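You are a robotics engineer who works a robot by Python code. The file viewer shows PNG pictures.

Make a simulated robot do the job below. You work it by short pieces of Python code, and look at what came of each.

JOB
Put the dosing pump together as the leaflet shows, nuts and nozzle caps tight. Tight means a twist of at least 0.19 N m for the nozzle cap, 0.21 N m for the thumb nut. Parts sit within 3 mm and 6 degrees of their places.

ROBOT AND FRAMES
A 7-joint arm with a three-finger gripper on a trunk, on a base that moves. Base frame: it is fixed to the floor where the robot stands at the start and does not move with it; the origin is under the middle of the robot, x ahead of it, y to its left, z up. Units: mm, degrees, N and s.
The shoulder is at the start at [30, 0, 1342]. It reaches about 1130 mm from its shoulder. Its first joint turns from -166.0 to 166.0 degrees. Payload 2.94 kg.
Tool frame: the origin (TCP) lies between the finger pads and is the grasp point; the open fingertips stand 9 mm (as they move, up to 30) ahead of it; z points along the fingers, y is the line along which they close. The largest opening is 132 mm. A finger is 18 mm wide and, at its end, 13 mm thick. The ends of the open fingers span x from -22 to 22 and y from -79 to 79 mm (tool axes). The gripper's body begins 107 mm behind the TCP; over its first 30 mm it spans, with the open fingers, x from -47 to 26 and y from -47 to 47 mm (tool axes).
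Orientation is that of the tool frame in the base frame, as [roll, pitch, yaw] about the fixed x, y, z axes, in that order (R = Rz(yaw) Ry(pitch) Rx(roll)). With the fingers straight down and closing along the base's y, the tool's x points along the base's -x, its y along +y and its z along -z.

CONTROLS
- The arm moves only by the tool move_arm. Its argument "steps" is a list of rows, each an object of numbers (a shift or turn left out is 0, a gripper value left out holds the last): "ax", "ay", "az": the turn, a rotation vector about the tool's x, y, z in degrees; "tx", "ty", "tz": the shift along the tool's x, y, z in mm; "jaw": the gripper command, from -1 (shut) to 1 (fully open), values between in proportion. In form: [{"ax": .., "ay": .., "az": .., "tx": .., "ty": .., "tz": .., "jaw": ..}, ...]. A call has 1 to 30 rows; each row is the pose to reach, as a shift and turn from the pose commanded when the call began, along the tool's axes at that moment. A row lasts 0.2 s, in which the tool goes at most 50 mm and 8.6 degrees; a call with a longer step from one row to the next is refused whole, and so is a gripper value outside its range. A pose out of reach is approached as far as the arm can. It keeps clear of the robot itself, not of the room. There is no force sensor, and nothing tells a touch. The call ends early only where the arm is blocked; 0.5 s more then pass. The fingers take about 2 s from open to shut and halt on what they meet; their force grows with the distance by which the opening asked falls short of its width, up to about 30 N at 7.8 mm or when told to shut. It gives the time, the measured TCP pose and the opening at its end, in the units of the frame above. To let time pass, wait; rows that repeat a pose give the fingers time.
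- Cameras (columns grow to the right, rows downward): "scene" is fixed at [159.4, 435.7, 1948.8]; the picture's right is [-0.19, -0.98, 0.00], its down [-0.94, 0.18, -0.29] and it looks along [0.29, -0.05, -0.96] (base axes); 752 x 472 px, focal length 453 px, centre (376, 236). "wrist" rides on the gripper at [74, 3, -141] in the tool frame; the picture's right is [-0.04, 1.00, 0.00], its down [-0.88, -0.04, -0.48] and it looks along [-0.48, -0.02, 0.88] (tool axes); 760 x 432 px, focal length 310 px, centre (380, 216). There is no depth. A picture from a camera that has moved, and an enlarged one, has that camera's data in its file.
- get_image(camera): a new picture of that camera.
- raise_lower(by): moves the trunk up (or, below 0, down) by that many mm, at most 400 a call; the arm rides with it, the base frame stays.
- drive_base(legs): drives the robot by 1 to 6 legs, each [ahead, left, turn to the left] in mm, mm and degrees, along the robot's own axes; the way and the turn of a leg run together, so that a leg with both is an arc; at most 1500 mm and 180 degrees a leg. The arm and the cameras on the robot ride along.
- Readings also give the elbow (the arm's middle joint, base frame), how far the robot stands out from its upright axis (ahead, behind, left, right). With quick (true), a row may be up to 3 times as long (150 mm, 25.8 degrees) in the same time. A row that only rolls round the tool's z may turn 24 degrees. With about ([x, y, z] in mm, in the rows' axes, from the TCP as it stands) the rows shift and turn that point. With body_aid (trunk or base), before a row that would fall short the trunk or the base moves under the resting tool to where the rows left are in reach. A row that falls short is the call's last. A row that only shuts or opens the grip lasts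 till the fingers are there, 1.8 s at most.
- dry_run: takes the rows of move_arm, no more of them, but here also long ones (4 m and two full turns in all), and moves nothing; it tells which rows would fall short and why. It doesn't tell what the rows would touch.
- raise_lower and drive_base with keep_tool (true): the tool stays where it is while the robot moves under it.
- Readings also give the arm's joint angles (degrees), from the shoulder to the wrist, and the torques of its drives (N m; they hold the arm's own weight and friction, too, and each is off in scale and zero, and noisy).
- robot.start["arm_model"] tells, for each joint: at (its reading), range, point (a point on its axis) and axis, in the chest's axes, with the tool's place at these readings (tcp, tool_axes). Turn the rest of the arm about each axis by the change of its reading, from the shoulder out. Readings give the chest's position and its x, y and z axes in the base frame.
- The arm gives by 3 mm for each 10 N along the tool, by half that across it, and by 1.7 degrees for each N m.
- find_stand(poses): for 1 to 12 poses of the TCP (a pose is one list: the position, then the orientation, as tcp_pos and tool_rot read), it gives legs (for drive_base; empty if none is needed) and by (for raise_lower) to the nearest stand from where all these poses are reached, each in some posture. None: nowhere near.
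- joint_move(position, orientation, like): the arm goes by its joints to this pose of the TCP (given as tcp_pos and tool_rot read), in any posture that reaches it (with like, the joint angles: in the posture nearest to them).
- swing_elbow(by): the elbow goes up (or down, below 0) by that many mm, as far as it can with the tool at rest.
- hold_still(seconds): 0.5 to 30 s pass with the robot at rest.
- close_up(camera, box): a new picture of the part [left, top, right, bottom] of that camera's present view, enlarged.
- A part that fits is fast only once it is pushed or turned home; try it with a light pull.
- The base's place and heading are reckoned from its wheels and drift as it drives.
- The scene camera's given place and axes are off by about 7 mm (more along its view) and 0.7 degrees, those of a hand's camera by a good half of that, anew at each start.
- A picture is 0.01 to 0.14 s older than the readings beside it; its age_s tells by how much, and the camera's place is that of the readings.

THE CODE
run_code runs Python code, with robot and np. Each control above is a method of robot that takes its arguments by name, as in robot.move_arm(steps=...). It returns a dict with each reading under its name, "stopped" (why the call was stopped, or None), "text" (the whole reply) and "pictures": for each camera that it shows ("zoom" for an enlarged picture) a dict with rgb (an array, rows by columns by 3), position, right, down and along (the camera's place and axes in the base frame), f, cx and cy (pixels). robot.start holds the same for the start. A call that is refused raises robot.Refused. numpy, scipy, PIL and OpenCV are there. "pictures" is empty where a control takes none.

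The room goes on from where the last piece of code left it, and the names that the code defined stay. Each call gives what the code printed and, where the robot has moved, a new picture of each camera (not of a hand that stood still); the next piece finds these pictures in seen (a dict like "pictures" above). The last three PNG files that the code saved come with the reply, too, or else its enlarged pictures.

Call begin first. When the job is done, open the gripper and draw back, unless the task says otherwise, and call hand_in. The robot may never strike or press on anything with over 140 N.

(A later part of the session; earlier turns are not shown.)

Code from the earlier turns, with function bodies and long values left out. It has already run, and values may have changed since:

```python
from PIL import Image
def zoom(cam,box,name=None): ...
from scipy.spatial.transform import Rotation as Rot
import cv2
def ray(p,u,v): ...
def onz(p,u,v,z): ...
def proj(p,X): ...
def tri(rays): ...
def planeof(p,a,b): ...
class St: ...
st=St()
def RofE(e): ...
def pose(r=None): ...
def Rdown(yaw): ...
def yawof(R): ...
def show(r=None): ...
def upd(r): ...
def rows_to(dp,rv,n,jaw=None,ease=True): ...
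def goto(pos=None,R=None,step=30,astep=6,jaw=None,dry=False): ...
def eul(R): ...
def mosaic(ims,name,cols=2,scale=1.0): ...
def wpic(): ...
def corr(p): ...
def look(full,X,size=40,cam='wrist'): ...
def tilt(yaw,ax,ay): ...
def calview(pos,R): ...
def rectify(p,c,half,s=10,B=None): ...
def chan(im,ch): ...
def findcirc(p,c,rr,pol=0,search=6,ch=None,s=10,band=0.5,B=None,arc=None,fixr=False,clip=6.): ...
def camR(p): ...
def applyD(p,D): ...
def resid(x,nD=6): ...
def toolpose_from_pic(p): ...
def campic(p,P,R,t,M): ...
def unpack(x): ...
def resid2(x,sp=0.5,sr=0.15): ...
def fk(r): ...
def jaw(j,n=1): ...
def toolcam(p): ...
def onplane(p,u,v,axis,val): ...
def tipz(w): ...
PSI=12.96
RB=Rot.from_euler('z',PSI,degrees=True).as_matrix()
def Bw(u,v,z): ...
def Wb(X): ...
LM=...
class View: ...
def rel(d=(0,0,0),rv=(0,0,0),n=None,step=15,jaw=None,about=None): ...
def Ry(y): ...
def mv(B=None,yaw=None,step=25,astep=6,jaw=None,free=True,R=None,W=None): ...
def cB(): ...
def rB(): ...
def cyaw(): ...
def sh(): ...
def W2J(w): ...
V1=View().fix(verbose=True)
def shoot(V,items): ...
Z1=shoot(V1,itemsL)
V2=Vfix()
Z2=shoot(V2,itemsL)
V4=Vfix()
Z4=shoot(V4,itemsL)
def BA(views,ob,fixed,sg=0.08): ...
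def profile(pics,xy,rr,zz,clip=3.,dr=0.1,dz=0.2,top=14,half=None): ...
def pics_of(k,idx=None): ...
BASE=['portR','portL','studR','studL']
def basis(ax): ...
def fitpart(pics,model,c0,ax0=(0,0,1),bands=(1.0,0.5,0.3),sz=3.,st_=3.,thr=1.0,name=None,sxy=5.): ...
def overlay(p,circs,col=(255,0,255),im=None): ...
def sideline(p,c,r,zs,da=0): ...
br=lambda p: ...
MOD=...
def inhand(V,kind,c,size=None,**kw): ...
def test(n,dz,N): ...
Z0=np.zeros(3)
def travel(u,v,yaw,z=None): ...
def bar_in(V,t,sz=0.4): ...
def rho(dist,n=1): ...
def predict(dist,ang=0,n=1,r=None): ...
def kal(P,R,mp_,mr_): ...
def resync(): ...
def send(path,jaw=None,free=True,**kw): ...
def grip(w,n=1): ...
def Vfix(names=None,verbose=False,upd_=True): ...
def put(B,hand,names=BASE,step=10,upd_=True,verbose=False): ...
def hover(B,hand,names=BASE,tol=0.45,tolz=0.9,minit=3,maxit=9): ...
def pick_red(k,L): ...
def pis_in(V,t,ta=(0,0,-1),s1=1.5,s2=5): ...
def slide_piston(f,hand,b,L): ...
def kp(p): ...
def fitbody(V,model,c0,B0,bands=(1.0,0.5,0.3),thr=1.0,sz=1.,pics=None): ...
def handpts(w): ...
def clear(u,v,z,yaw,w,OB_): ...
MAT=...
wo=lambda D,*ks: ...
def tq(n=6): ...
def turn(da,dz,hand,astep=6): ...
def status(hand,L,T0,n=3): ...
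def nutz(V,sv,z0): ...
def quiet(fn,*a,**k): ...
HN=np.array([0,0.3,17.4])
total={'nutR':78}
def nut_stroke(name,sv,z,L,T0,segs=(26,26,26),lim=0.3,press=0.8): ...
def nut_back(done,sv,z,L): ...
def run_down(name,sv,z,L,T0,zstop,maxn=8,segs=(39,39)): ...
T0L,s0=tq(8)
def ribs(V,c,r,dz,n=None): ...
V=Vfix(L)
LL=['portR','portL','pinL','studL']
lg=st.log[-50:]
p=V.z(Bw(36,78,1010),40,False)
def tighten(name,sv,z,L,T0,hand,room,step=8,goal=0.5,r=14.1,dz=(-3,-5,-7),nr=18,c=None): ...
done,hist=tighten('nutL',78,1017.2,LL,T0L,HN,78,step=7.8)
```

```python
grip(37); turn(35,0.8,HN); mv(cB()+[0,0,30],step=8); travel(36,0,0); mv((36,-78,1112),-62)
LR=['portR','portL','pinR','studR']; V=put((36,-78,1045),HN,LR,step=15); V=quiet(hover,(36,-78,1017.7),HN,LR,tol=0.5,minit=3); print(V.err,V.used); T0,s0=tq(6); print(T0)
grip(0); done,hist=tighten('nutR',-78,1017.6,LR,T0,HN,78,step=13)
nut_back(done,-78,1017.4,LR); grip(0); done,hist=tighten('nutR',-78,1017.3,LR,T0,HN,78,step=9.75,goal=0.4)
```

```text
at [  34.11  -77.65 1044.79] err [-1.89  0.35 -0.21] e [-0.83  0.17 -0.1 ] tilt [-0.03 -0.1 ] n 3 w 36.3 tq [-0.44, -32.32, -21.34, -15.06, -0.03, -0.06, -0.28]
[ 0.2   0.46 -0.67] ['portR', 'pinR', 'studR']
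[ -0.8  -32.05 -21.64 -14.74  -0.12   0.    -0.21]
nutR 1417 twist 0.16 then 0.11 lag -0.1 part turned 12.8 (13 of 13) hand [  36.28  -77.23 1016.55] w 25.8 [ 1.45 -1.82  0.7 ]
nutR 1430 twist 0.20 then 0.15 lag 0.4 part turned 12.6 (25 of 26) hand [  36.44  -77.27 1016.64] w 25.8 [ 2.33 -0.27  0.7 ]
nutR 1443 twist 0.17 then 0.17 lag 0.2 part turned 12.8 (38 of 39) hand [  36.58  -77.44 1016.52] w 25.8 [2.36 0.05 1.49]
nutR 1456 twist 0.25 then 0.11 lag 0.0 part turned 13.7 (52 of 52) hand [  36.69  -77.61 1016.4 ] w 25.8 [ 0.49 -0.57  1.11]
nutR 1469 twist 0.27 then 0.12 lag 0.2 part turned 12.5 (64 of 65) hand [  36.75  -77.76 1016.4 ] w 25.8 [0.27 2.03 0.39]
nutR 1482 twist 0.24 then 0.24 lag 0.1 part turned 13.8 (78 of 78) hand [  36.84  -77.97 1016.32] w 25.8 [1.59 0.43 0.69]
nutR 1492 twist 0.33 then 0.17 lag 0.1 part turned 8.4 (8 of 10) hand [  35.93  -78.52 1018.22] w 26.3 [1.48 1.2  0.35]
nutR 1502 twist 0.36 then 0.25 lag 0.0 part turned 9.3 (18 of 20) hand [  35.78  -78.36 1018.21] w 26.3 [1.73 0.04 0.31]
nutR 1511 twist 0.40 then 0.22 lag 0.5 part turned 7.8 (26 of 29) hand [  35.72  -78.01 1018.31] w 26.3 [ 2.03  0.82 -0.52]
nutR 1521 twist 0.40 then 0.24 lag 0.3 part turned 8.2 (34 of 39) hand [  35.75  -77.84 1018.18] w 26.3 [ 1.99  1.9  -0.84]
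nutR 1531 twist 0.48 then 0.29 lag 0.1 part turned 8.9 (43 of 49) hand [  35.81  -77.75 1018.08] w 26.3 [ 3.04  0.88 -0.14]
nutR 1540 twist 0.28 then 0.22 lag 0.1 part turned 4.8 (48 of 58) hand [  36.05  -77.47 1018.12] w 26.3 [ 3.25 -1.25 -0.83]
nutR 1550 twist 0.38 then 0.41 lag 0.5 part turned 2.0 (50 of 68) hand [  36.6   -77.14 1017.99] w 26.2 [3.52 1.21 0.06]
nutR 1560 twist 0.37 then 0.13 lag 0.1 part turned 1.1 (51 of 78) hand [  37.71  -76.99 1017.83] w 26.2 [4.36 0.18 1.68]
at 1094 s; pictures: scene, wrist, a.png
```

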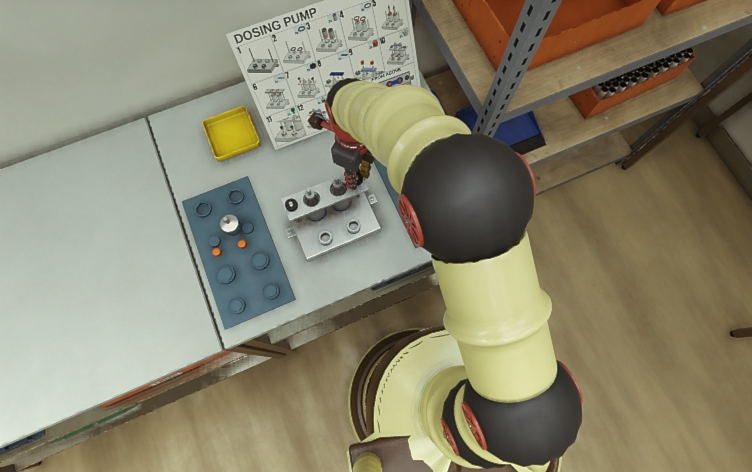

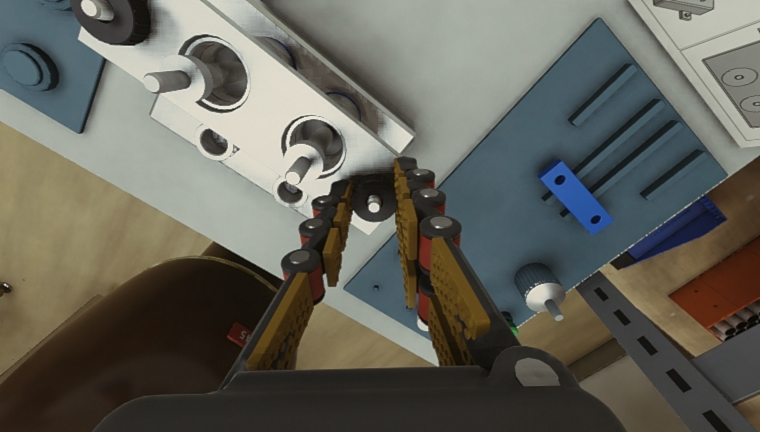

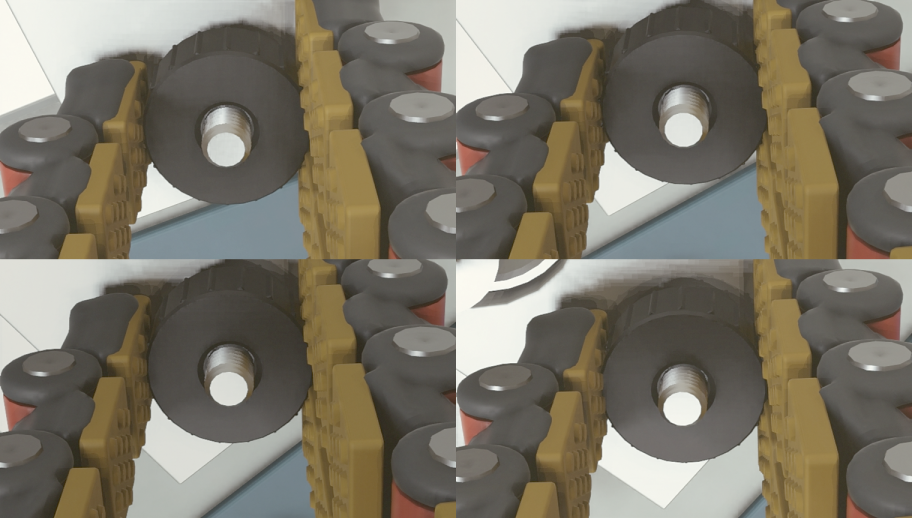

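```python
nut_back(done,-78,1017.0,LR); grip(0); done,hist=tighten('nutR',-78,1017.1,LR,T0,HN,56,step=7,goal=0.52)
```

```text
nutR 1567 twist 0.49 then 0.21 lag 0.2 part turned 2.5 (3 of 7) hand [  35.78  -78.03 1016.1 ] w 25.9 [ 1.87 -0.35 -0.11]
nutR 1574 twist 0.35 then 0.27 lag 0.1 part turned 1.5 (4 of 14) hand [  35.61  -77.7  1016.17] w 25.9 [ 0.36 -0.8  -0.72]
nutR 1581 twist 0.22 then 0.28 lag 0.3 part turned 1.3 (5 of 21) hand [  35.59  -77.34 1016.06] w 25.9 [ 1.93 -0.13 -0.68]
nutR 1588 twist 0.32 then 0.20 lag -0.1 part turned 1.0 (6 of 28) hand [  35.76  -76.87 1015.98] w 25.9 [ 2.22 -0.75 -0.62]
nutR 1595 twist 0.31 then 0.20 lag 0.4 part turned 1.1 (7 of 35) hand [  36.15  -76.16 1015.85] w 25.9 [ 3.77 -0.05 -0.37]
nutR 1602 twist 0.24 then 0.25 lag 0.3 part turned 1.5 (9 of 42) hand [  36.76  -76.06 1015.51] w 25.9 [ 3.91  1.02 -0.9 ]
nutR 1609 twist 0.41 then 0.29 lag 0.5 part turned 5.2 (14 of 49) hand [  37.18  -76.01 1015.37] w 25.9 [ 2.95 -0.8   0.21]
nutR 1616 twist 0.43 then 0.29 lag 0.3 part turned 6.3 (20 of 56) hand [  37.42  -76.22 1015.31] w 25.7 [ 3.33  0.7  -0.41]
at 1110 s; pictures: scene, wrist, a.png
```

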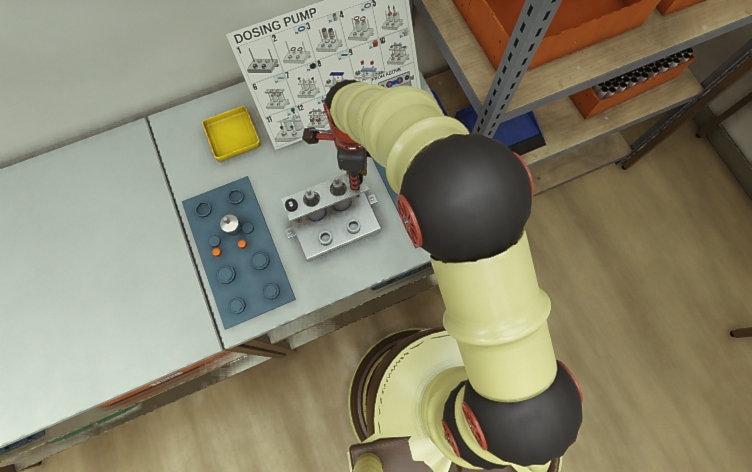

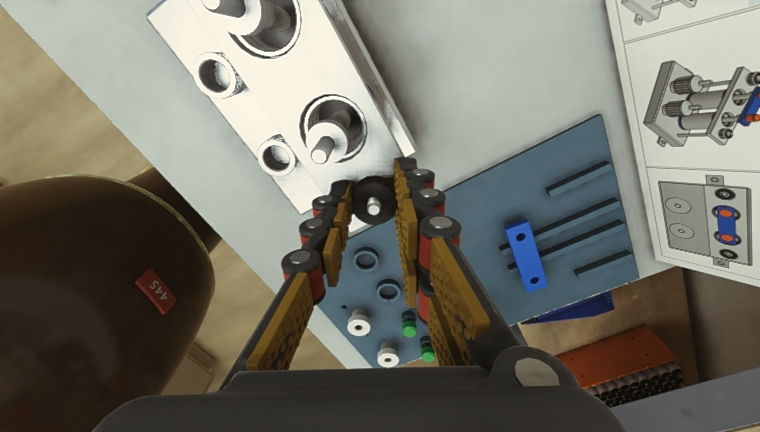

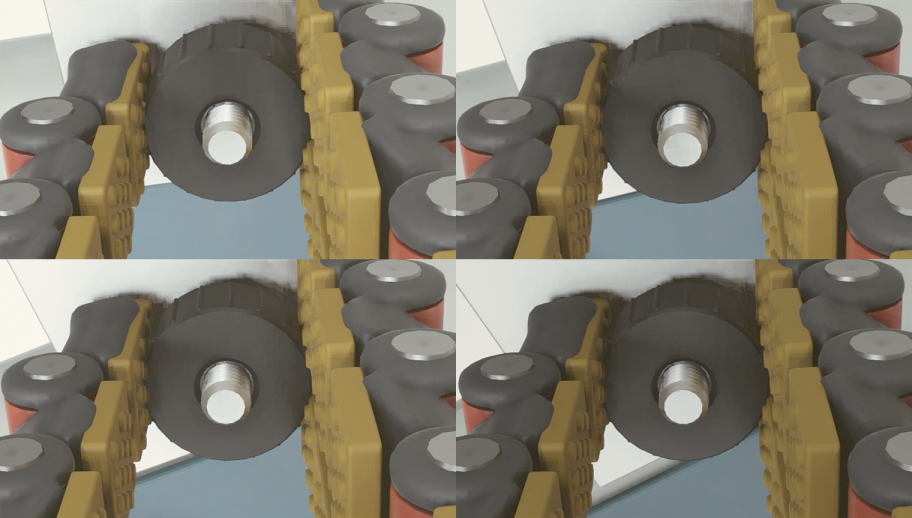

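```python
nut_back(done,-78,1017.3,LR); grip(0); done,hist=tighten('nutR',-78,1017.1,LR,T0,HN,72,step=9,goal=0.55)
```

```text
nutR 1625 twist 0.16 then 0.08 lag 0.2 part turned 0.3 (0 of 9) hand [  36.17  -77.23 1016.72] w 26.5 [2.16 0.16 0.06]
nutR 1634 twist 0.50 then 0.28 lag 0.4 part turned 6.2 (6 of 18) hand [  36.22  -76.73 1016.68] w 26.1 [2.96 0.82 0.69]
nutR 1643 twist 0.46 then 0.45 lag 1.0 part turned 0.6 (7 of 27) hand [  36.43  -76.15 1016.78] w 26.7 [3.58 0.65 0.24]
nutR 1652 twist 0.40 then 0.39 lag 0.9 part turned 1.1 (8 of 36) hand [  35.76  -78.04 1016.72] w 26.5 [ 0.99  0.01 -0.13]
nutR 1661 twist 0.34 then 0.43 lag 0.9 part turned -0.2 (8 of 45) hand [  35.87  -77.27 1016.49] w 26.0 [1.69 1.25 0.29]
nutR 1670 twist 0.42 then 0.36 lag 0.7 part turned -0.0 (8 of 54) hand [  36.4   -76.87 1016.36] w 26.0 [3.17 1.22 0.33]
nutR 1679 twist 0.28 then 0.39 lag 0.8 part turned -0.1 (8 of 63) hand [  37.54  -76.28 1016.35] w 26.0 [3.18 0.9  1.05]
nutR 1688 twist 0.37 then 0.18 lag 0.2 part turned 0.0 (8 of 72) hand [  36.47  -77.91 1016.32] w 26.6 [1.17 1.66 0.43]
at 1127 s; pictures: scene, wrist, a.png
```

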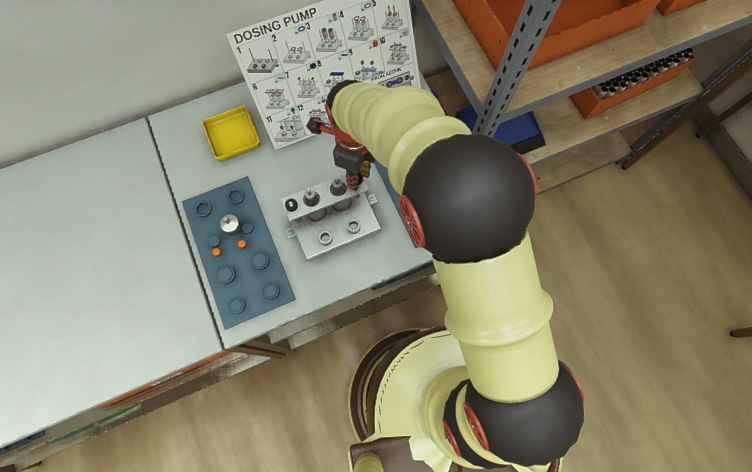

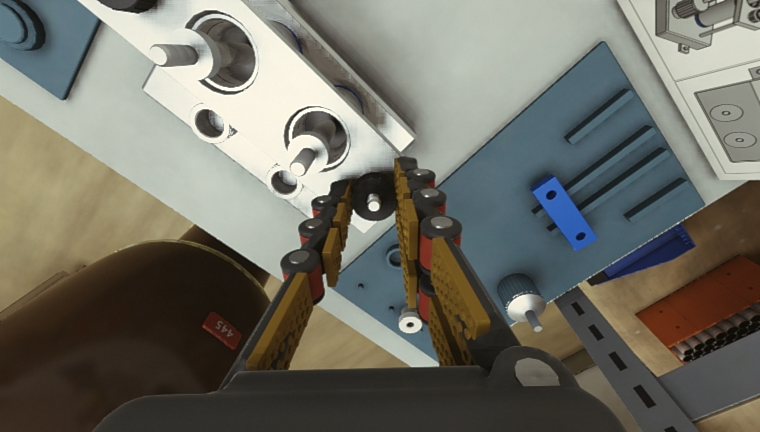

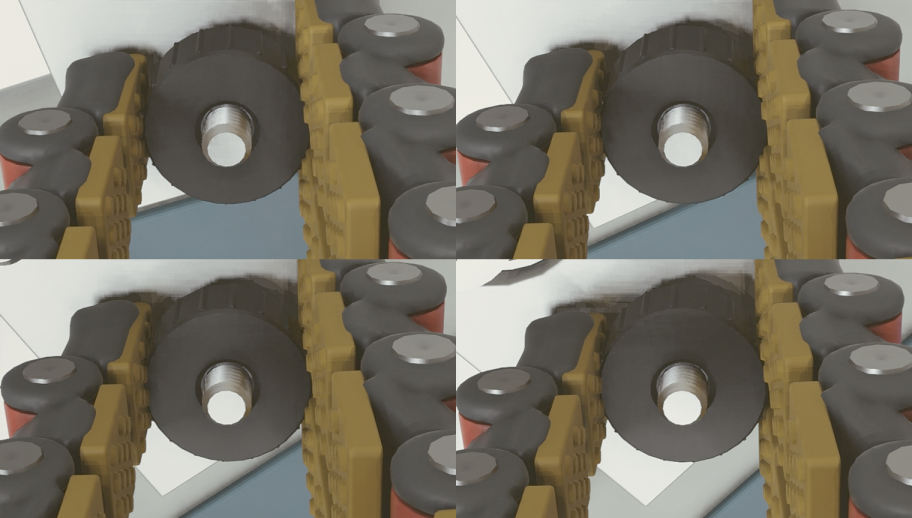

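```python
grip(37); turn(35,0.8,HN); V=Vfix(LR); ribR=ribs(V,Bw(36,-78,1017.1),14.1,(-3,-5,-7),18)[0]%20; print('rib phase R',ribR)
mv(cB()+[0,0,30],step=8)
yc=(LM['yokeL']['c']+LM['yokeR']['c'])/2; d=Wb(LM['yokeL']['c'])-Wb(LM['yokeR']['c']); yy=-np.degrees(np.arctan2(d[0],d[1])); c=Wb(yc); print(c,yy,np.linalg.norm(d))
YB=RB@Rot.from_euler('z',yy,degrees=True).as_matrix()
travel(c[0],c[1],-90+yy); grip(42); L=['yokeL','yokeR','cap2','gr1','gr2','seat1']
V=put((c[0],c[1],990),Z0,L,step=20); V=put((c[0],c[1],950),Z0,L,step=15); print(V.used,V.txt())
MY=[dict(o=np.array([0,v_,0.]),r=5.07,pol=1,ch=(0,0,1),s=0.05) for v_ in(32,-32)]
f0=fitbody(V,MY,yc,YB)
im,n=rectify(V.z(yc,90,False),yc,60,7,YB@np.array([[0,1,0],[1,0,0],[0,0,1.]])); im=im[n-175:n+175].copy()
for k in range(-20,21,5): cv2.line(im,(0,175+7*k),(60,175+7*k),(255,0,0),1); cv2.putText(im,str(k),(5,172+7*k),0,0.4,(255,255,0),1)
Image.fromarray(im).save('a.png')
```

```text
rib phase R 2.15623419847598
[ 117.95 -264.64  904.11] -3.879045040979277 63.92884379149529
at [ 117.75 -263.09  990.27] err [-0.2   1.55  0.27] e [-0.05  0.43  0.07] tilt [-0.07  0.19] n 5 w 42.5 tq [-0.37, -41.26, -23.53, -15.18, -0.16, -0.11, -0.28]
at [ 117.78 -264.38  950.19] err [-0.17  0.26  0.19] e [-0.09  0.15  0.1 ] tilt [-0.11  0.23] n 6 w 42.5 tq [-1.04, -42.61, -23.64, -14.7, -0.15, -0.09, -0.14]
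['yokeL', 'yokeR', 'cap2', 'gr1', 'gr2', 'seat1'] B [ 117.78 -264.38  950.19] yaw -93.60 tilt [-0.11  0.23]
body B [ 117.95 -264.56  904.37] rot [ 0.37  0.48 -3.88] | tool [-0.34  0.28 45.82] inl [0.98, 1.0] sd [0.02 0.17 0.51 0.42 0.9  0.04]
at 1139 s; pictures: scene, wrist, a.png
```

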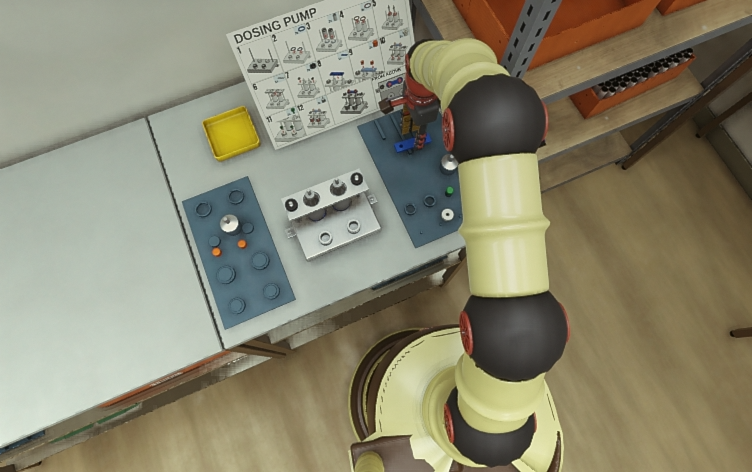

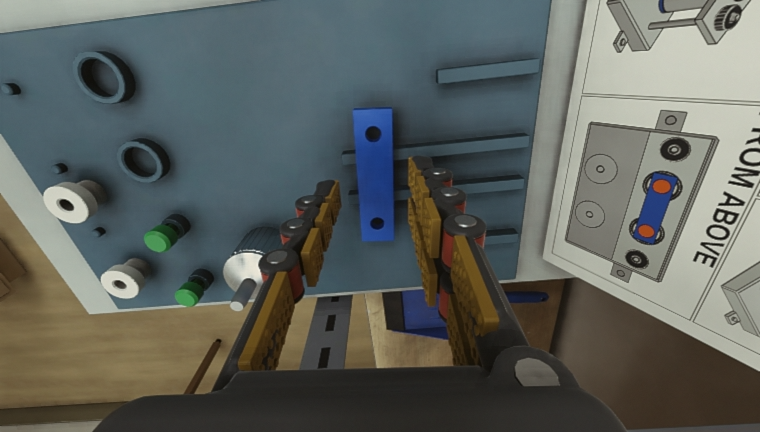

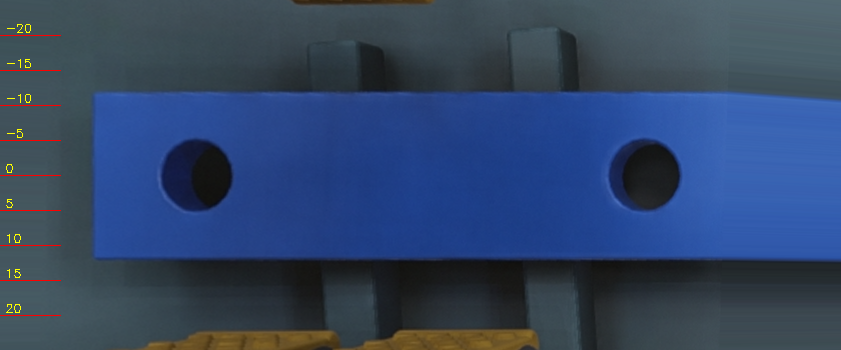

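```python
grip(35); V=hover((c[0],c[1],927.2),Z0,L,tol=0.6,tolz=0.5,minit=2)
grip(15); sh(); L=['cap2','gr1','gr2','seat1','seat2']; V=Vfix(L,upd_=False); f1=fitbody(V,MY,yc,YB,bands=(1.5,0.8,0.5,0.3),sz=0.5)
mv(cB()+[0,0,20],step=4); V=Vfix(L); f2=fitbody(V,MY,V.P+V.R@f1['t'],V.R@f1['tB'],bands=(1,0.5,0.3),sz=0.3)
del LM['yokeL'],LM['yokeR'],MAT['yoke']
travel(36,0,-90,1120); L=['portR','portL','studL','studR']; V=Vfix(L,True); f3=fitbody(V,MY,V.P+V.R@f2['t'],V.R@f2['tB'],bands=(0.5,0.3),sz=0.3)
mosaic(f2['vis']+f3['vis'],'a.png',2,0.7)
```

```text
at [ 117.62 -264.21  929.3 ] err [-0.33  0.43 -0.9 ] e [-0.22  0.29 -0.58] tilt [-0.19  0.22] n 6 w 34.9 tq [-0.37, -42.61, -22.96, -14.6, -0.1, -0.09, -0.26]
at [ 117.09 -264.86  926.86] err [-0.86 -0.22 -0.34] e [-0.78  0.   -0.6 ] tilt [-0.12  0.19] n 6 w 34.9 tq [-1.4, -43.12, -23.61, -14.63, -0.05, 0.11, -0.15]
at [ 118.1  -264.86  927.75] err [ 0.15 -0.22  0.55] e [-0.47 -0.16 -0.03] tilt [-0.14  0.19] n 6 w 34.9 tq [-0.74, -43.05, -23.91, -14.45, -0.1, 0.04, -0.25]
at [ 118.06 -264.94  928.19] err [ 0.11 -0.3   0.99] e [-0.27 -0.35  0.74] tilt [-0.12  0.18] n 6 w 34.9 tq [-0.33, -42.54, -23.89, -14.98, -0.13, -0.1, -0.25]
at [ 118.05 -265.03  927.44] err [ 0.1  -0.39  0.24] e [-0.12 -0.57  0.75] tilt [-0.12  0.19] n 6 w 34.9 tq [-1.22, -42.29, -23.44, -15.03, -0.27, -0.08, -0.26]
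cmd [ 118.17 -264.44  926.69] -93.6 read-cmd [-1.24 -0.96  0.71] rot [-0.07  0.17 -0.04] w 24.0 J7 75.9 tq [-0.67, -42.4, -24.57, -15.38, -0.12, 0.07, -0.25]
body B [ 116.86 -263.7   904.31] rot [ 0.27  1.09 -3.64] | tool [ 0.09 -0.36 22.89] inl [0.97, 0.99] sd [0.02 0.14 0.37 0.32 0.84 0.04]
body B [ 116.49 -263.34  924.14] rot [ 0.36 -0.25 -3.6 ] | tool [ 0.26 -0.42 22.67] inl [0.92, 0.97] sd [0.02 0.1  0.27 0.28 0.97 0.04]
  miss studR (np.float64(3.06), np.float64(0.33), np.float64(0.54))
  fix ['portR', 'portL', 'studL'] e [-0.41  0.37  0.41 -0.06  0.01  0.01] maxres 1.0
body B [  34.13    0.04 1097.57] rot [ 0.14 -0.37 -0.07] | tool [ 0.39 -0.41 22.38] inl [0.64, 0.82] sd [0.02 0.11 0.29 0.33 0.99 0.04]
at 1151 s; pictures: scene, wrist, a.png
```

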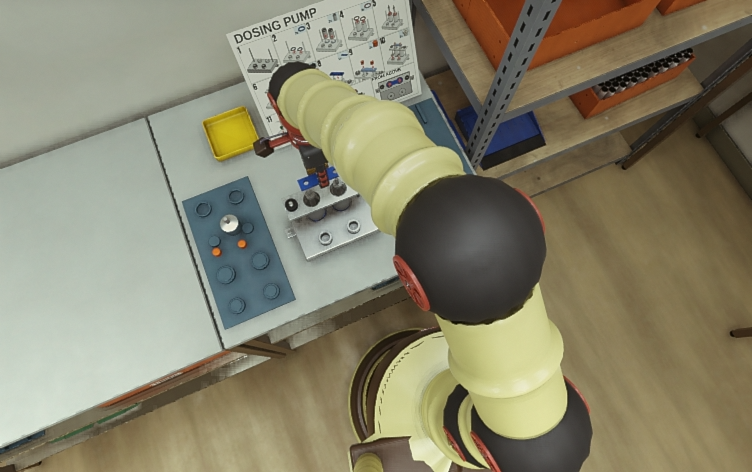

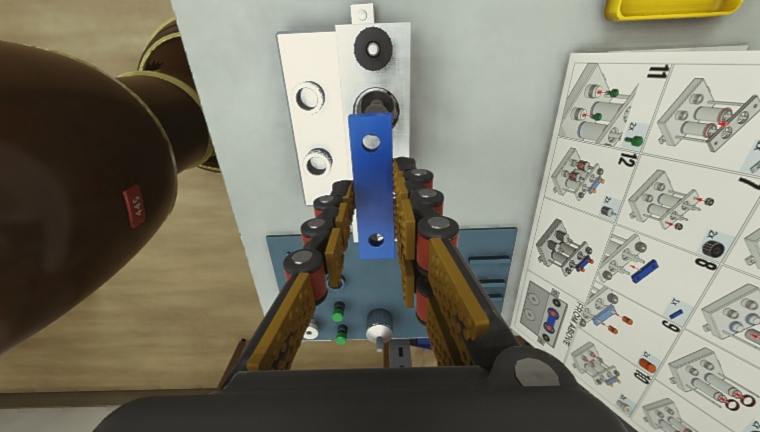

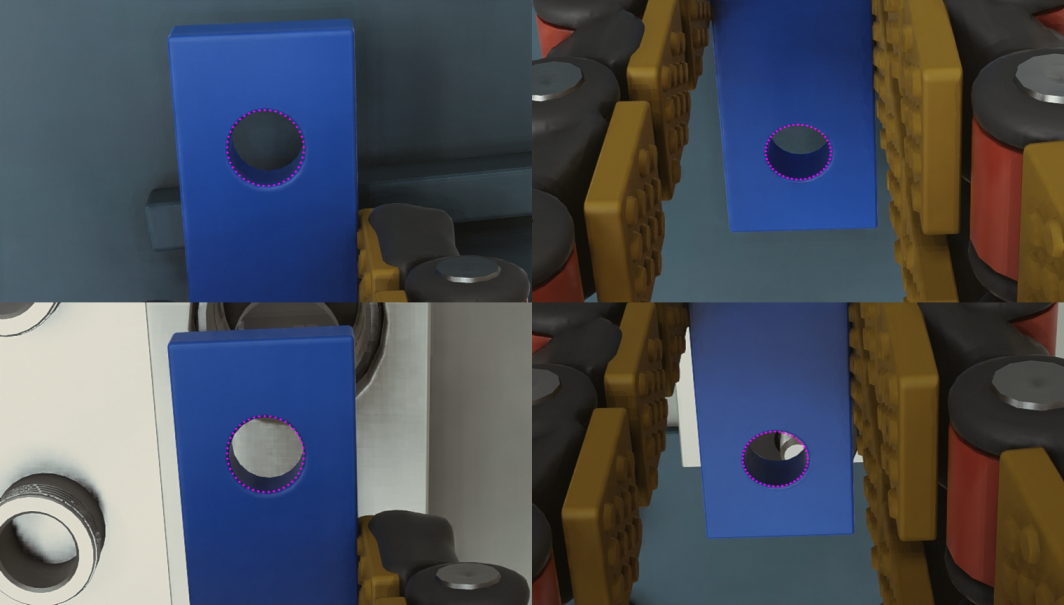

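```python
mv((85,0,1125)); V=Vfix(L,True); pins={}
for k in('pinL','pinR'):
    g=V.circ(LM[k]['c'],2.99,0,search=2,band=0.25,clip=3); print(k,Wb(g['c']),g['r'],g['inl'],'was',Wb(LM[k]['c'])); pins[k]=g['c'] if g['inl']>0.8 else LM[k]['c']
b=Wb((pins['pinL']+pins['pinR'])/2); hand=np.array([0.2,-0.4,22.8+8])
V=put((b[0],b[1],1072),hand,L,step=15); V=hover((b[0],b[1],1054),hand,L,tol=0.4); print(V.used,V.txt())
for z in (1050.5,1046,1039,1033.5):
    V=put((b[0],b[1],z),hand,L,upd_=False)
    if V.err[2]>2.3: print('resistance'); break
f5=fitbody(V,MY,V.P+V.R@f2['t'],V.R@f2['tB'],bands=(0.5,0.3),sz=0.3)
mosaic(f5['vis'],'a.png',2,0.7)
```

```text
miss studR (np.float64(2.94), np.float64(0.04), np.float64(0.08))
  fix ['portR', 'portL', 'studL'] e [ 0.2   0.69 -0.59 -0.    0.09 -0.06] maxres 0.8
pinL [  36.07   31.9  1052.  ] 3.040954083376415 1.0 was [  36.18   32.19 1052.  ]
pinR [  36.14  -33.49 1052.  ] 2.994031721591445 0.4166666666666667 was [  36.43  -32.22 1052.  ]
at [  36.84   -0.34 1073.4 ] err [ 0.59 -0.19  1.4 ] e [ 0.28 -0.09  0.78] tilt [ 0.13 -0.07] n 3 w 24.0 tq [-0.94, -30.98, -22.42, -16.9, -0.02, 0.02, -0.2]
at [  36.28   -1.46 1059.77] err [ 0.03 -1.3  -0.23] e [ 0.06 -0.89 -0.09] tilt [-0.02 -0.07] n 3 w 24.0 tq [-1.08, -30.62, -22.49, -16.93, -0.19, 0.09, -0.16]
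at [  36.6    -0.02 1057.46] err [0.34 0.14 0.46] e [ 0.31 -0.41  0.3 ] tilt [-0.01 -0.11] n 4 w 24.0 tq [-0.96, -32.66, -21.73, -15.86, -0.17, -0.1, -0.24]
at [  36.82   -0.29 1054.  ] err [ 0.57 -0.13 -0.  ] e [ 0.64 -0.34  0.18] tilt [-0.02 -0.1 ] n 4 w 24.0 tq [-1.15, -32.47, -22.52, -15.57, -0.28, 0.01, -0.17]
at [  36.49    0.12 1054.25] err [0.24 0.28 0.25] e [ 0.66 -0.02  0.33] tilt [ 0.02 -0.11] n 4 w 24.0 tq [-0.91, -31.98, -21.29, -15.97, -0.15, -0.16, -0.2]
['portR', 'portL', 'studL', 'studR'] B [  36.87   -0.02 1085.05] yaw -90.08 tilt [ 0.02 -0.11]
at [  36.78   -0.78 1050.47] err [ 0.53 -0.62 -0.03] e [ 0.4  -0.01  0.2 ] tilt [-0.04 -0.09] n 4 w 24.0 tq [-1.04, -32.33, -22.05, -16.07, -0.29, -0.12, -0.2]
at [  36.89   -0.47 1045.29] err [ 0.64 -0.31 -0.71] e [ 0.24 -0.01  0.12] tilt [-0.03 -0.12] n 4 w 24.0 tq [-1.11, -32.48, -22.3, -15.51, -0.11, 0.0, -0.16]
at [  35.7    -0.22 1039.65] err [-0.55 -0.06  0.65] e [ 0.14 -0.    0.07] tilt [-0.02 -0.12] n 4 w 24.0 tq [-0.57, -32.73, -22.16, -15.4, -0.09, 0.1, -0.24]
at [  37.     -0.36 1033.27] err [ 0.75 -0.2  -0.23] e [ 0.09 -0.    0.04] tilt [-0.03 -0.11] n 4 w 24.0 tq [-1.05, -32.55, -21.95, -15.23, -0.16, -0.11, -0.21]
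body B [  36.89   -0.09 1041.51] rot [ 0.03  2.46 -0.03] | tool [ 0.46 -0.52 22.56] inl [0.49, 0.54] sd [0.03 0.11 0.29 0.41 1.43 0.05]
at 1158 s; pictures: scene, wrist, a.png
```

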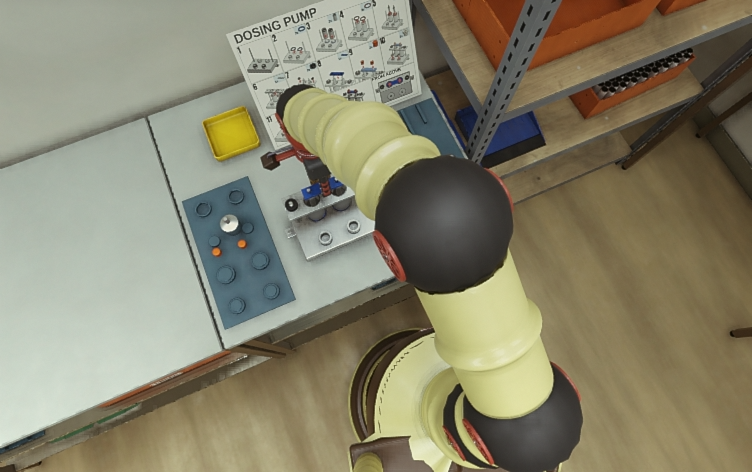

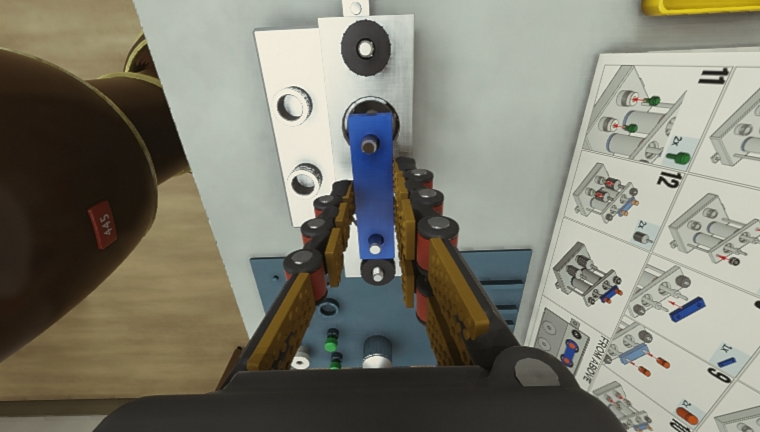

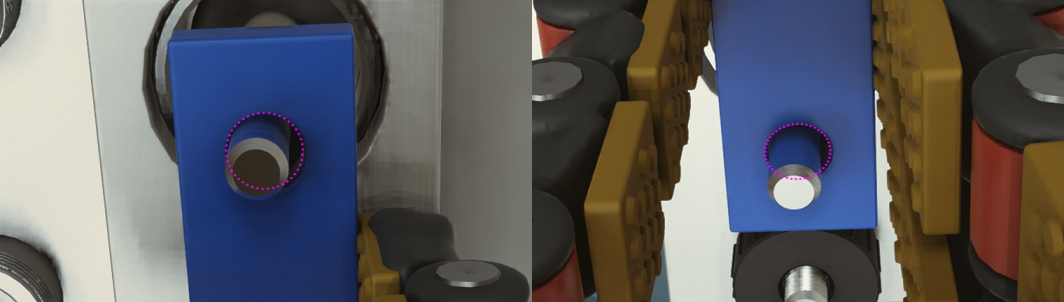

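```python
V=put((36.0,b[1],1030.5),hand,L,upd_=False); mv(cB()+[0,0,0.7],free=False); grip(34); mv(cB()+[0,0,55],step=8)
obp=[];vw=[]
for pos,yw in (((36,0,1118),-90),((20,0,1112),0),((80,0,1112),0)):
    mv(pos,yw); V=Vfix(BASE); vw.append(V); obp+=[(k,len(vw)-1,o) for k,(L_,o) in zip(V.used,V.obs)]
    for k in('pinL','pinR'):
        g=V.circ(LM[k]['c'],2.99,0,search=2,band=0.25,clip=3)
        if g and g['inl']>0.75: obp.append((k,len(vw)-1,g))
PP=BA(vw,obp,{k:LM[k] for k in BASE})
for k in PP: LM[k].update(c=PP[k]['c'],r=PP[k]['r'])
LMAT={'or1':(38.06,224.2,9,887,904.3),'or2':(43.2,286.25,9,887,904.3),'cap1':(90.3,231.9,21.7,887,930),'cap1t':(90.3,231.9,5,930,952.4),'r1':(-16,199.9,23.5,887,899.5),'r2':(-16,284.8,23.5,887,899.5),'s1':(164,200,20,887,895),'s2':(164,285,20,887,895)}
for k,uv in(('d1',(333,97)),('d2',(414,94))):
    c_=onz(V4.cam(),*uv,893); g=[findcirc(Vv.cam(Zz['cap1']),c_,(12,14.5),0,search=4) for Vv,Zz in((V1,Z1),(V2,Z2),(V4,Z4))]; X_,e=tri([ray(x['p'],*x['uv']) for x in g]); print(k,Wb(X_),e,g[0]['r']); LMAT[k]=(*Wb(X_)[:2],14.5,887,Wb(X_)[2]+1)
for k in('or1','or2'): print(k,[(y,min(clear(*LMAT[k][:2],920,y,w,wo(LMAT,k)) for w in(17,27))) for y in range(-90,91,15)])
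mosaic([V.z(Bw(36,0,1040),70,False)],'a.png',1)
```

```text
at [  36.36    0.09 1031.42] err [0.36 0.25 0.92] e [ 0.05 -0.    0.03] tilt [-0.03 -0.04] n 4 w 24.0 tq [-0.83, -29.38, -19.96, -14.84, -0.11, -0.25, -0.19]
pinL       [  36.28   32.23 1052.32] r 3.00 sd [0.07 0.07 0.35] [0.1, 0.1]
pinR       [  36.46  -32.39 1052.28] r 3.03 sd [0.08 0.13 0.36] [0.1, 0.1]
d1 [ 73.32 199.88 893.93] [0.25260574574338684, 0.0477824405490181, 0.2650904226700544] 13.610464669672332
d2 [ 73.36 284.64 893.75] [0.2617250987946765, 0.14849095795854056, 0.15465526014245465] 13.63834916156187
or1 [(-90, (-5.4, 'cap1')), (-75, (-5.2, 'cap1')), (-60, (-8.6, 'cap1')), (-45, (-11.1, 'cap1')), (-30, (-3.3, 'cap1')), (-15, (3.8, 'cap1')), (0, (7.6, 'cap1')), (15, (5.1, 'd1')), (30, (0.5, 'd1')), (45, (0.6, 'd1')), (60, (1.2, 'd1')), (75, (-5.1, 'cap1')), (90, (-5.5, 'cap1'))]
or2 [(-90, (-3.4, 'd2')), (-75, (-3.4, 'd2')), (-60, (-3.4, 'd2')), (-45, (-3.4, 'd2')), (-30, (-3.4, 'd2')), (-15, (-3.4, 'd2')), (0, (-1.5, 'd2')), (15, (4.6, 'd2')), (30, (1.8, 'd2')), (45, (-3.3, 'd2')), (60, (-3.4, 'd2')), (75, (-3.4, 'd2')), (90, (-3.4, 'd2'))]
at 1167 s; pictures: scene, wrist, a.png
```

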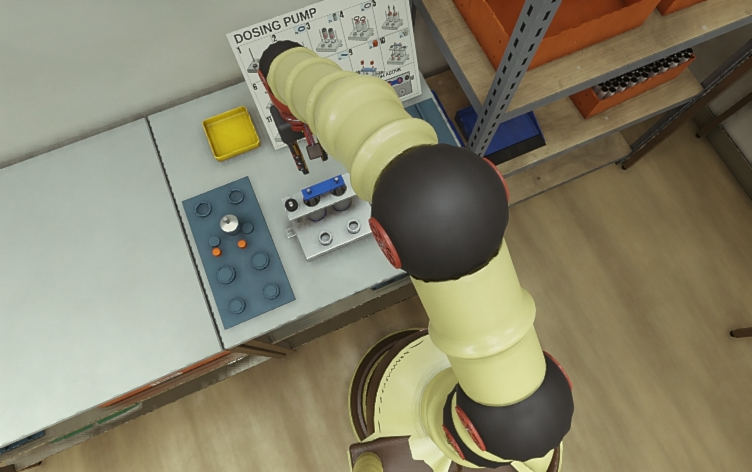

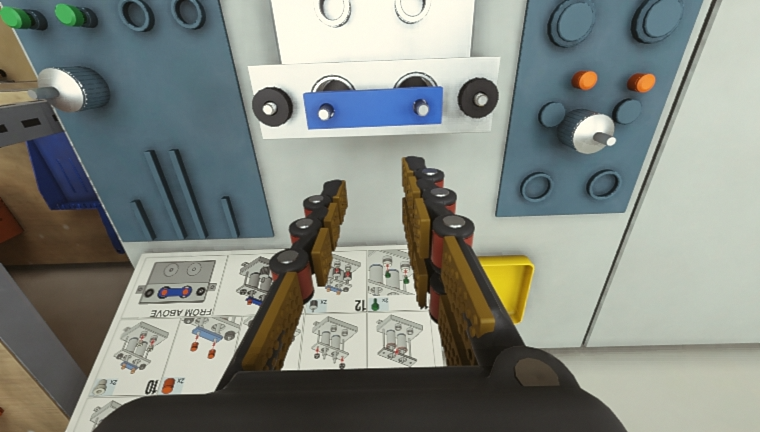

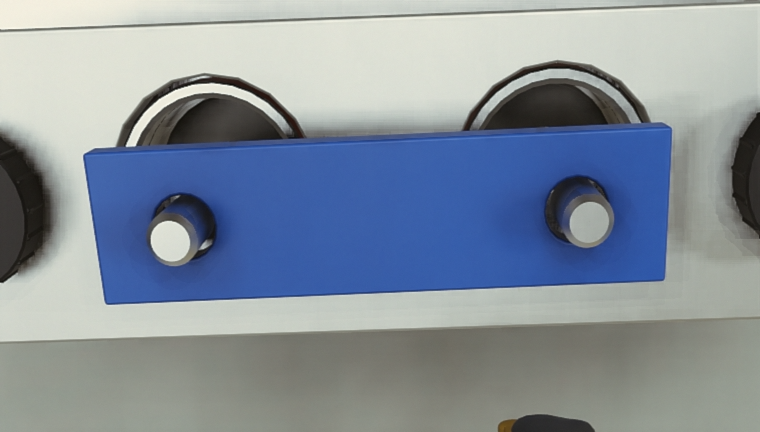

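```python
MOD['or']=[dict(r=8.96,dz=0,pol=-1,ch=(0,1,0),arc=[(-100,100)]),dict(r=8.96,dz=0,pol=-1,ch=(1,0,-1),arc=[(110,250)]),dict(r=9.0,dz=-15.4,pol=-1,ch=(1,0,-1),arc=[(-75,75)])]
def small_in(V,kind,t,sz=0.3,first=(1.2,0.7,0.4,0.3),**kw):
    return inhand(V,kind,V.P+V.R@t,bands=first,sz=sz,thr=0.5,**kw)
def pick_small(k,kind,yaw,ztcp,wopen,wgrip,L,lift=25):
    c=Wb(LM[k]['c']); travel(c[0],c[1],yaw); grip(wopen)
    V=put((c[0],c[1],1000),Z0,L+[k],step=20); V=put((c[0],c[1],ztcp+25),Z0,L+[k],step=15); print(V.used)
    V=hover((c[0],c[1],ztcp),Z0,L+[k],tol=0.45,tolz=0.7,minit=2); f0=inhand(V,kind,Bw(*c),bands=(0.6,0.3),sz=0.3,thr=0.5)
    grip(wgrip); sh(); V=Vfix(L,upd_=False); t=V.R.T@(Bw(*c)-V.P); t[1]=0.3; f1=small_in(V,kind,t,first=(1.6,1,0.6,0.3))
    mv(cB()+[0,0,lift],step=5); V=Vfix(L); f2=small_in(V,kind,f1['t'],first=(0.6,0.3),ax0=V.R@f1['ta']); del LM[k]
    mosaic(f0['vis']+f1['vis']+f2['vis'],'a.png',2,0.7); return f1,f2
f1,f2=pick_small('or1','or',2,920,27,8,['red1post','red2post','blue1post','or2','cap1']); del LMAT['or1']
```

```text
at [  34.96  224.07 1000.18] err [-3.1  -0.13  0.18] e [-0.88 -0.04  0.05] tilt [-0.19  0.1 ] n 5 w 27.0 tq [-0.75, -38.45, -23.03, -15.8, -0.09, -0.09, -0.27]
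at [ 37.54 225.55 943.87] err [-0.51  1.35 -1.13] e [-0.28  0.67 -0.56] tilt [-0.16  0.16] n 5 w 27.0 tq [-0.77, -40.37, -22.69, -14.26, -0.08, -0.06, -0.29]
['red1post', 'red2post', 'or2', 'cap1', 'or1']
at [ 39.82 224.03 922.9 ] err [ 1.77 -0.16 -0.1 ] e [ 1.12 -0.09 -0.08] tilt [-0.19  0.16] n 5 w 27.0 tq [-0.43, -41.04, -22.47, -13.73, -0.14, -0.06, -0.2]
at [ 38.67 224.91 920.8 ] err [0.61 0.71 0.8 ] e [1.13 0.48 0.56] tilt [-0.14  0.15] n 5 w 27.0 tq [-1.15, -40.53, -22.83, -14.07, -0.17, -0.03, -0.16]
at [ 38.23 224.43 920.16] err [0.17 0.23 0.16] e [0.98 0.54 0.54] tilt [-0.14  0.17] n 5 w 27.0 tq [-0.62, -40.15, -22.73, -14.39, -0.07, -0.06, -0.2]
or B [ 38.12 224.19 902.35] tilt [0.14 0.05] | tool [ 0.08 -0.29 17.81] tilt [-0.01  0.22] inl [0.58, 1.0, 1.0] sd [0.11 0.04 0.22 0.23 0.25]
cmd [ 37.24 223.88 919.61] 2.4 read-cmd [2.8  0.64 0.09] rot [-0.05 -0.05  0.08] w 17.0 J7 26.4 tq [-0.77, -40.45, -23.21, -13.99, -0.09, 0.06, -0.19]
or B [ 38.54 225.05 902.  ] tilt [ 1.64 -0.74] | tool [-0.49  0.35 17.68] tilt [-1.37 -0.71] inl [0.54, 0.83, 0.82] sd [0.11 0.05 0.25 0.32 0.26]
or B [ 37.81 225.19 926.74] tilt [ 1.56 -0.2 ] | tool [-0.59  0.44 17.95] tilt [-1.31 -0.14] inl [0.61, 0.83, 0.82] sd [0.13 0.04 0.24 0.3  0.27]
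at 1178 s; pictures: scene, wrist, a.png
```

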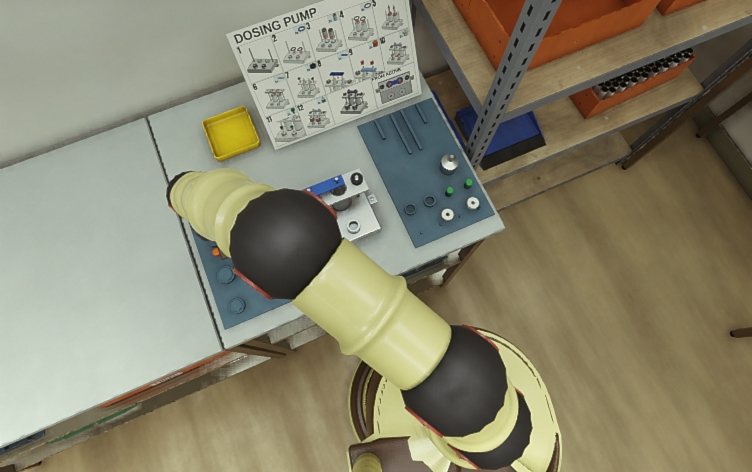

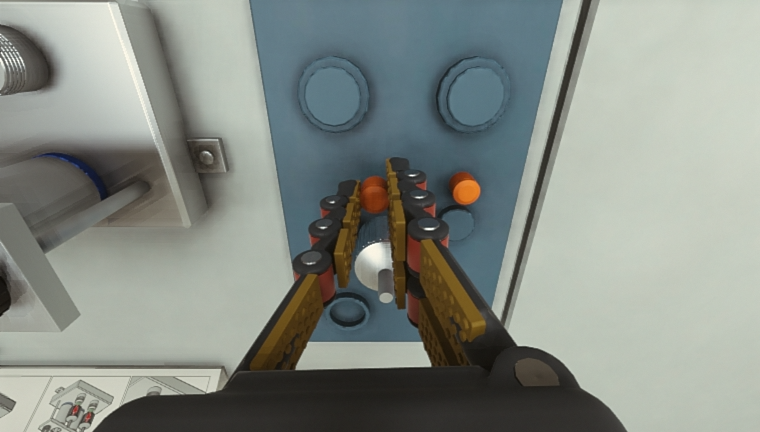

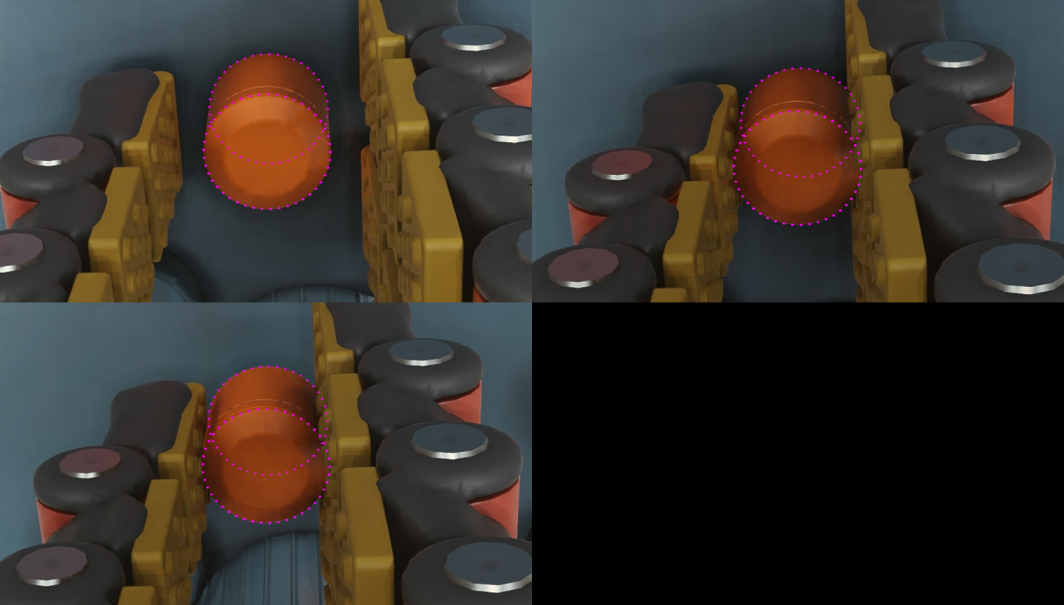

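```python
kt=(f1['t']+f2['t'])/2; kt[2]=17.6; hand=kt-15.4*f2['ta']; print(hand); b=Wb(LM['pinL']['c'])
travel(b[0],b[1],90,1120); L=['portR','portL','studR','pinR','studL']
V=put((b[0],b[1],1075),hand,L,step=15); V=hover((b[0],b[1],1054),hand,L,tol=0.35); print(V.used); T0,s0=tq(5); print(T0)
for z in (1051,1048,1045,1042,1039.5):
    V=put((b[0],b[1],z),hand,L,upd_=False)
    if V.err[2]>2.3: print('resistance'); break
f=small_in(V,'or',kt,sz=1); print(tq(4)[0]-T0)
mosaic(f['vis'],'a.png',1)
```

```text
[-0.19  0.43 33.  ]
at [  36.68   31.68 1075.54] err [ 0.4  -0.55  0.54] e [ 0.04 -0.14  0.23] tilt [0.46 0.08] n 4 w 17.0 tq [-0.87, -31.07, -21.39, -16.44, -0.28, -0.05, -0.21]
at [  35.62   33.19 1058.74] err [-0.66  0.96 -1.26] e [-0.37  0.55 -0.7 ] tilt [0.42 0.05] n 4 w 17.0 tq [-0.96, -31.91, -21.44, -15.76, -0.14, -0.04, -0.28]
at [  37.     31.89 1056.86] err [ 0.71 -0.34 -0.14] e [ 0.28  0.09 -0.52] tilt [0.43 0.08] n 4 w 17.0 tq [-1.31, -31.81, -21.42, -15.85, -0.2, -0.03, -0.17]
at [  35.39   31.77 1054.09] err [-0.89 -0.46  0.09] e [-0.5  -0.27 -0.25] tilt [0.46 0.05] n 4 w 17.0 tq [-1.09, -31.31, -22.01, -16.46, -0.26, -0.08, -0.21]
at [  35.99   32.07 1053.83] err [-0.29 -0.15 -0.17] e [-0.61 -0.32 -0.31] tilt [0.49 0.07] n 4 w 17.0 tq [-0.43, -31.25, -22.07, -16.16, -0.06, 0.07, -0.24]
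['portR', 'portL', 'pinR', 'studL']
[ -0.91 -31.5  -22.07 -16.09  -0.17   0.02  -0.22]
at [  36.6    32.32 1050.81] err [ 0.32  0.09 -0.19] e [-0.37 -0.19 -0.19] tilt [0.45 0.07] n 4 w 17.0 tq [-0.62, -32.54, -21.85, -16.23, -0.03, -0.06, -0.18]
at [  35.91   31.84 1047.43] err [-0.37 -0.39 -0.57] e [-0.22 -0.12 -0.11] tilt [0.45 0.09] n 4 w 17.0 tq [-0.52, -32.65, -21.66, -15.85, -0.06, -0.07, -0.23]
at [  36.98   32.08 1044.1 ] err [ 0.7  -0.15 -0.9 ] e [-0.13 -0.07 -0.07] tilt [0.45 0.08] n 4 w 17.0 tq [-0.77, -32.1, -21.43, -15.27, -0.11, -0.06, -0.24]
at [  36.2    31.49 1041.43] err [-0.08 -0.74 -0.57] e [-0.08 -0.04 -0.04] tilt [0.46 0.08] n 4 w 17.0 tq [-0.41, -32.45, -21.66, -15.53, -0.28, -0.03, -0.17]
at [  36.19   31.24 1040.09] err [-0.09 -0.99  0.59] e [-0.05 -0.02 -0.02] tilt [0.59 0.2 ] n 4 w 17.0 tq [-1.23, -28.93, -19.97, -14.32, -0.22, 0.04, -0.2]
or B [  36.04   31.76 1054.83] tilt [-0.39  1.09] | tool [-0.76  0.43 18.26] tilt [-1.29 -0.19] inl [0.58, 0.96, 0.84] sd [0.04 0.16 0.33 0.25 0.29]
[ 0.02  2.28  2.18  1.65 -0.06 -0.1   0.01]
at 1194 s; pictures: scene, wrist, a.png
```

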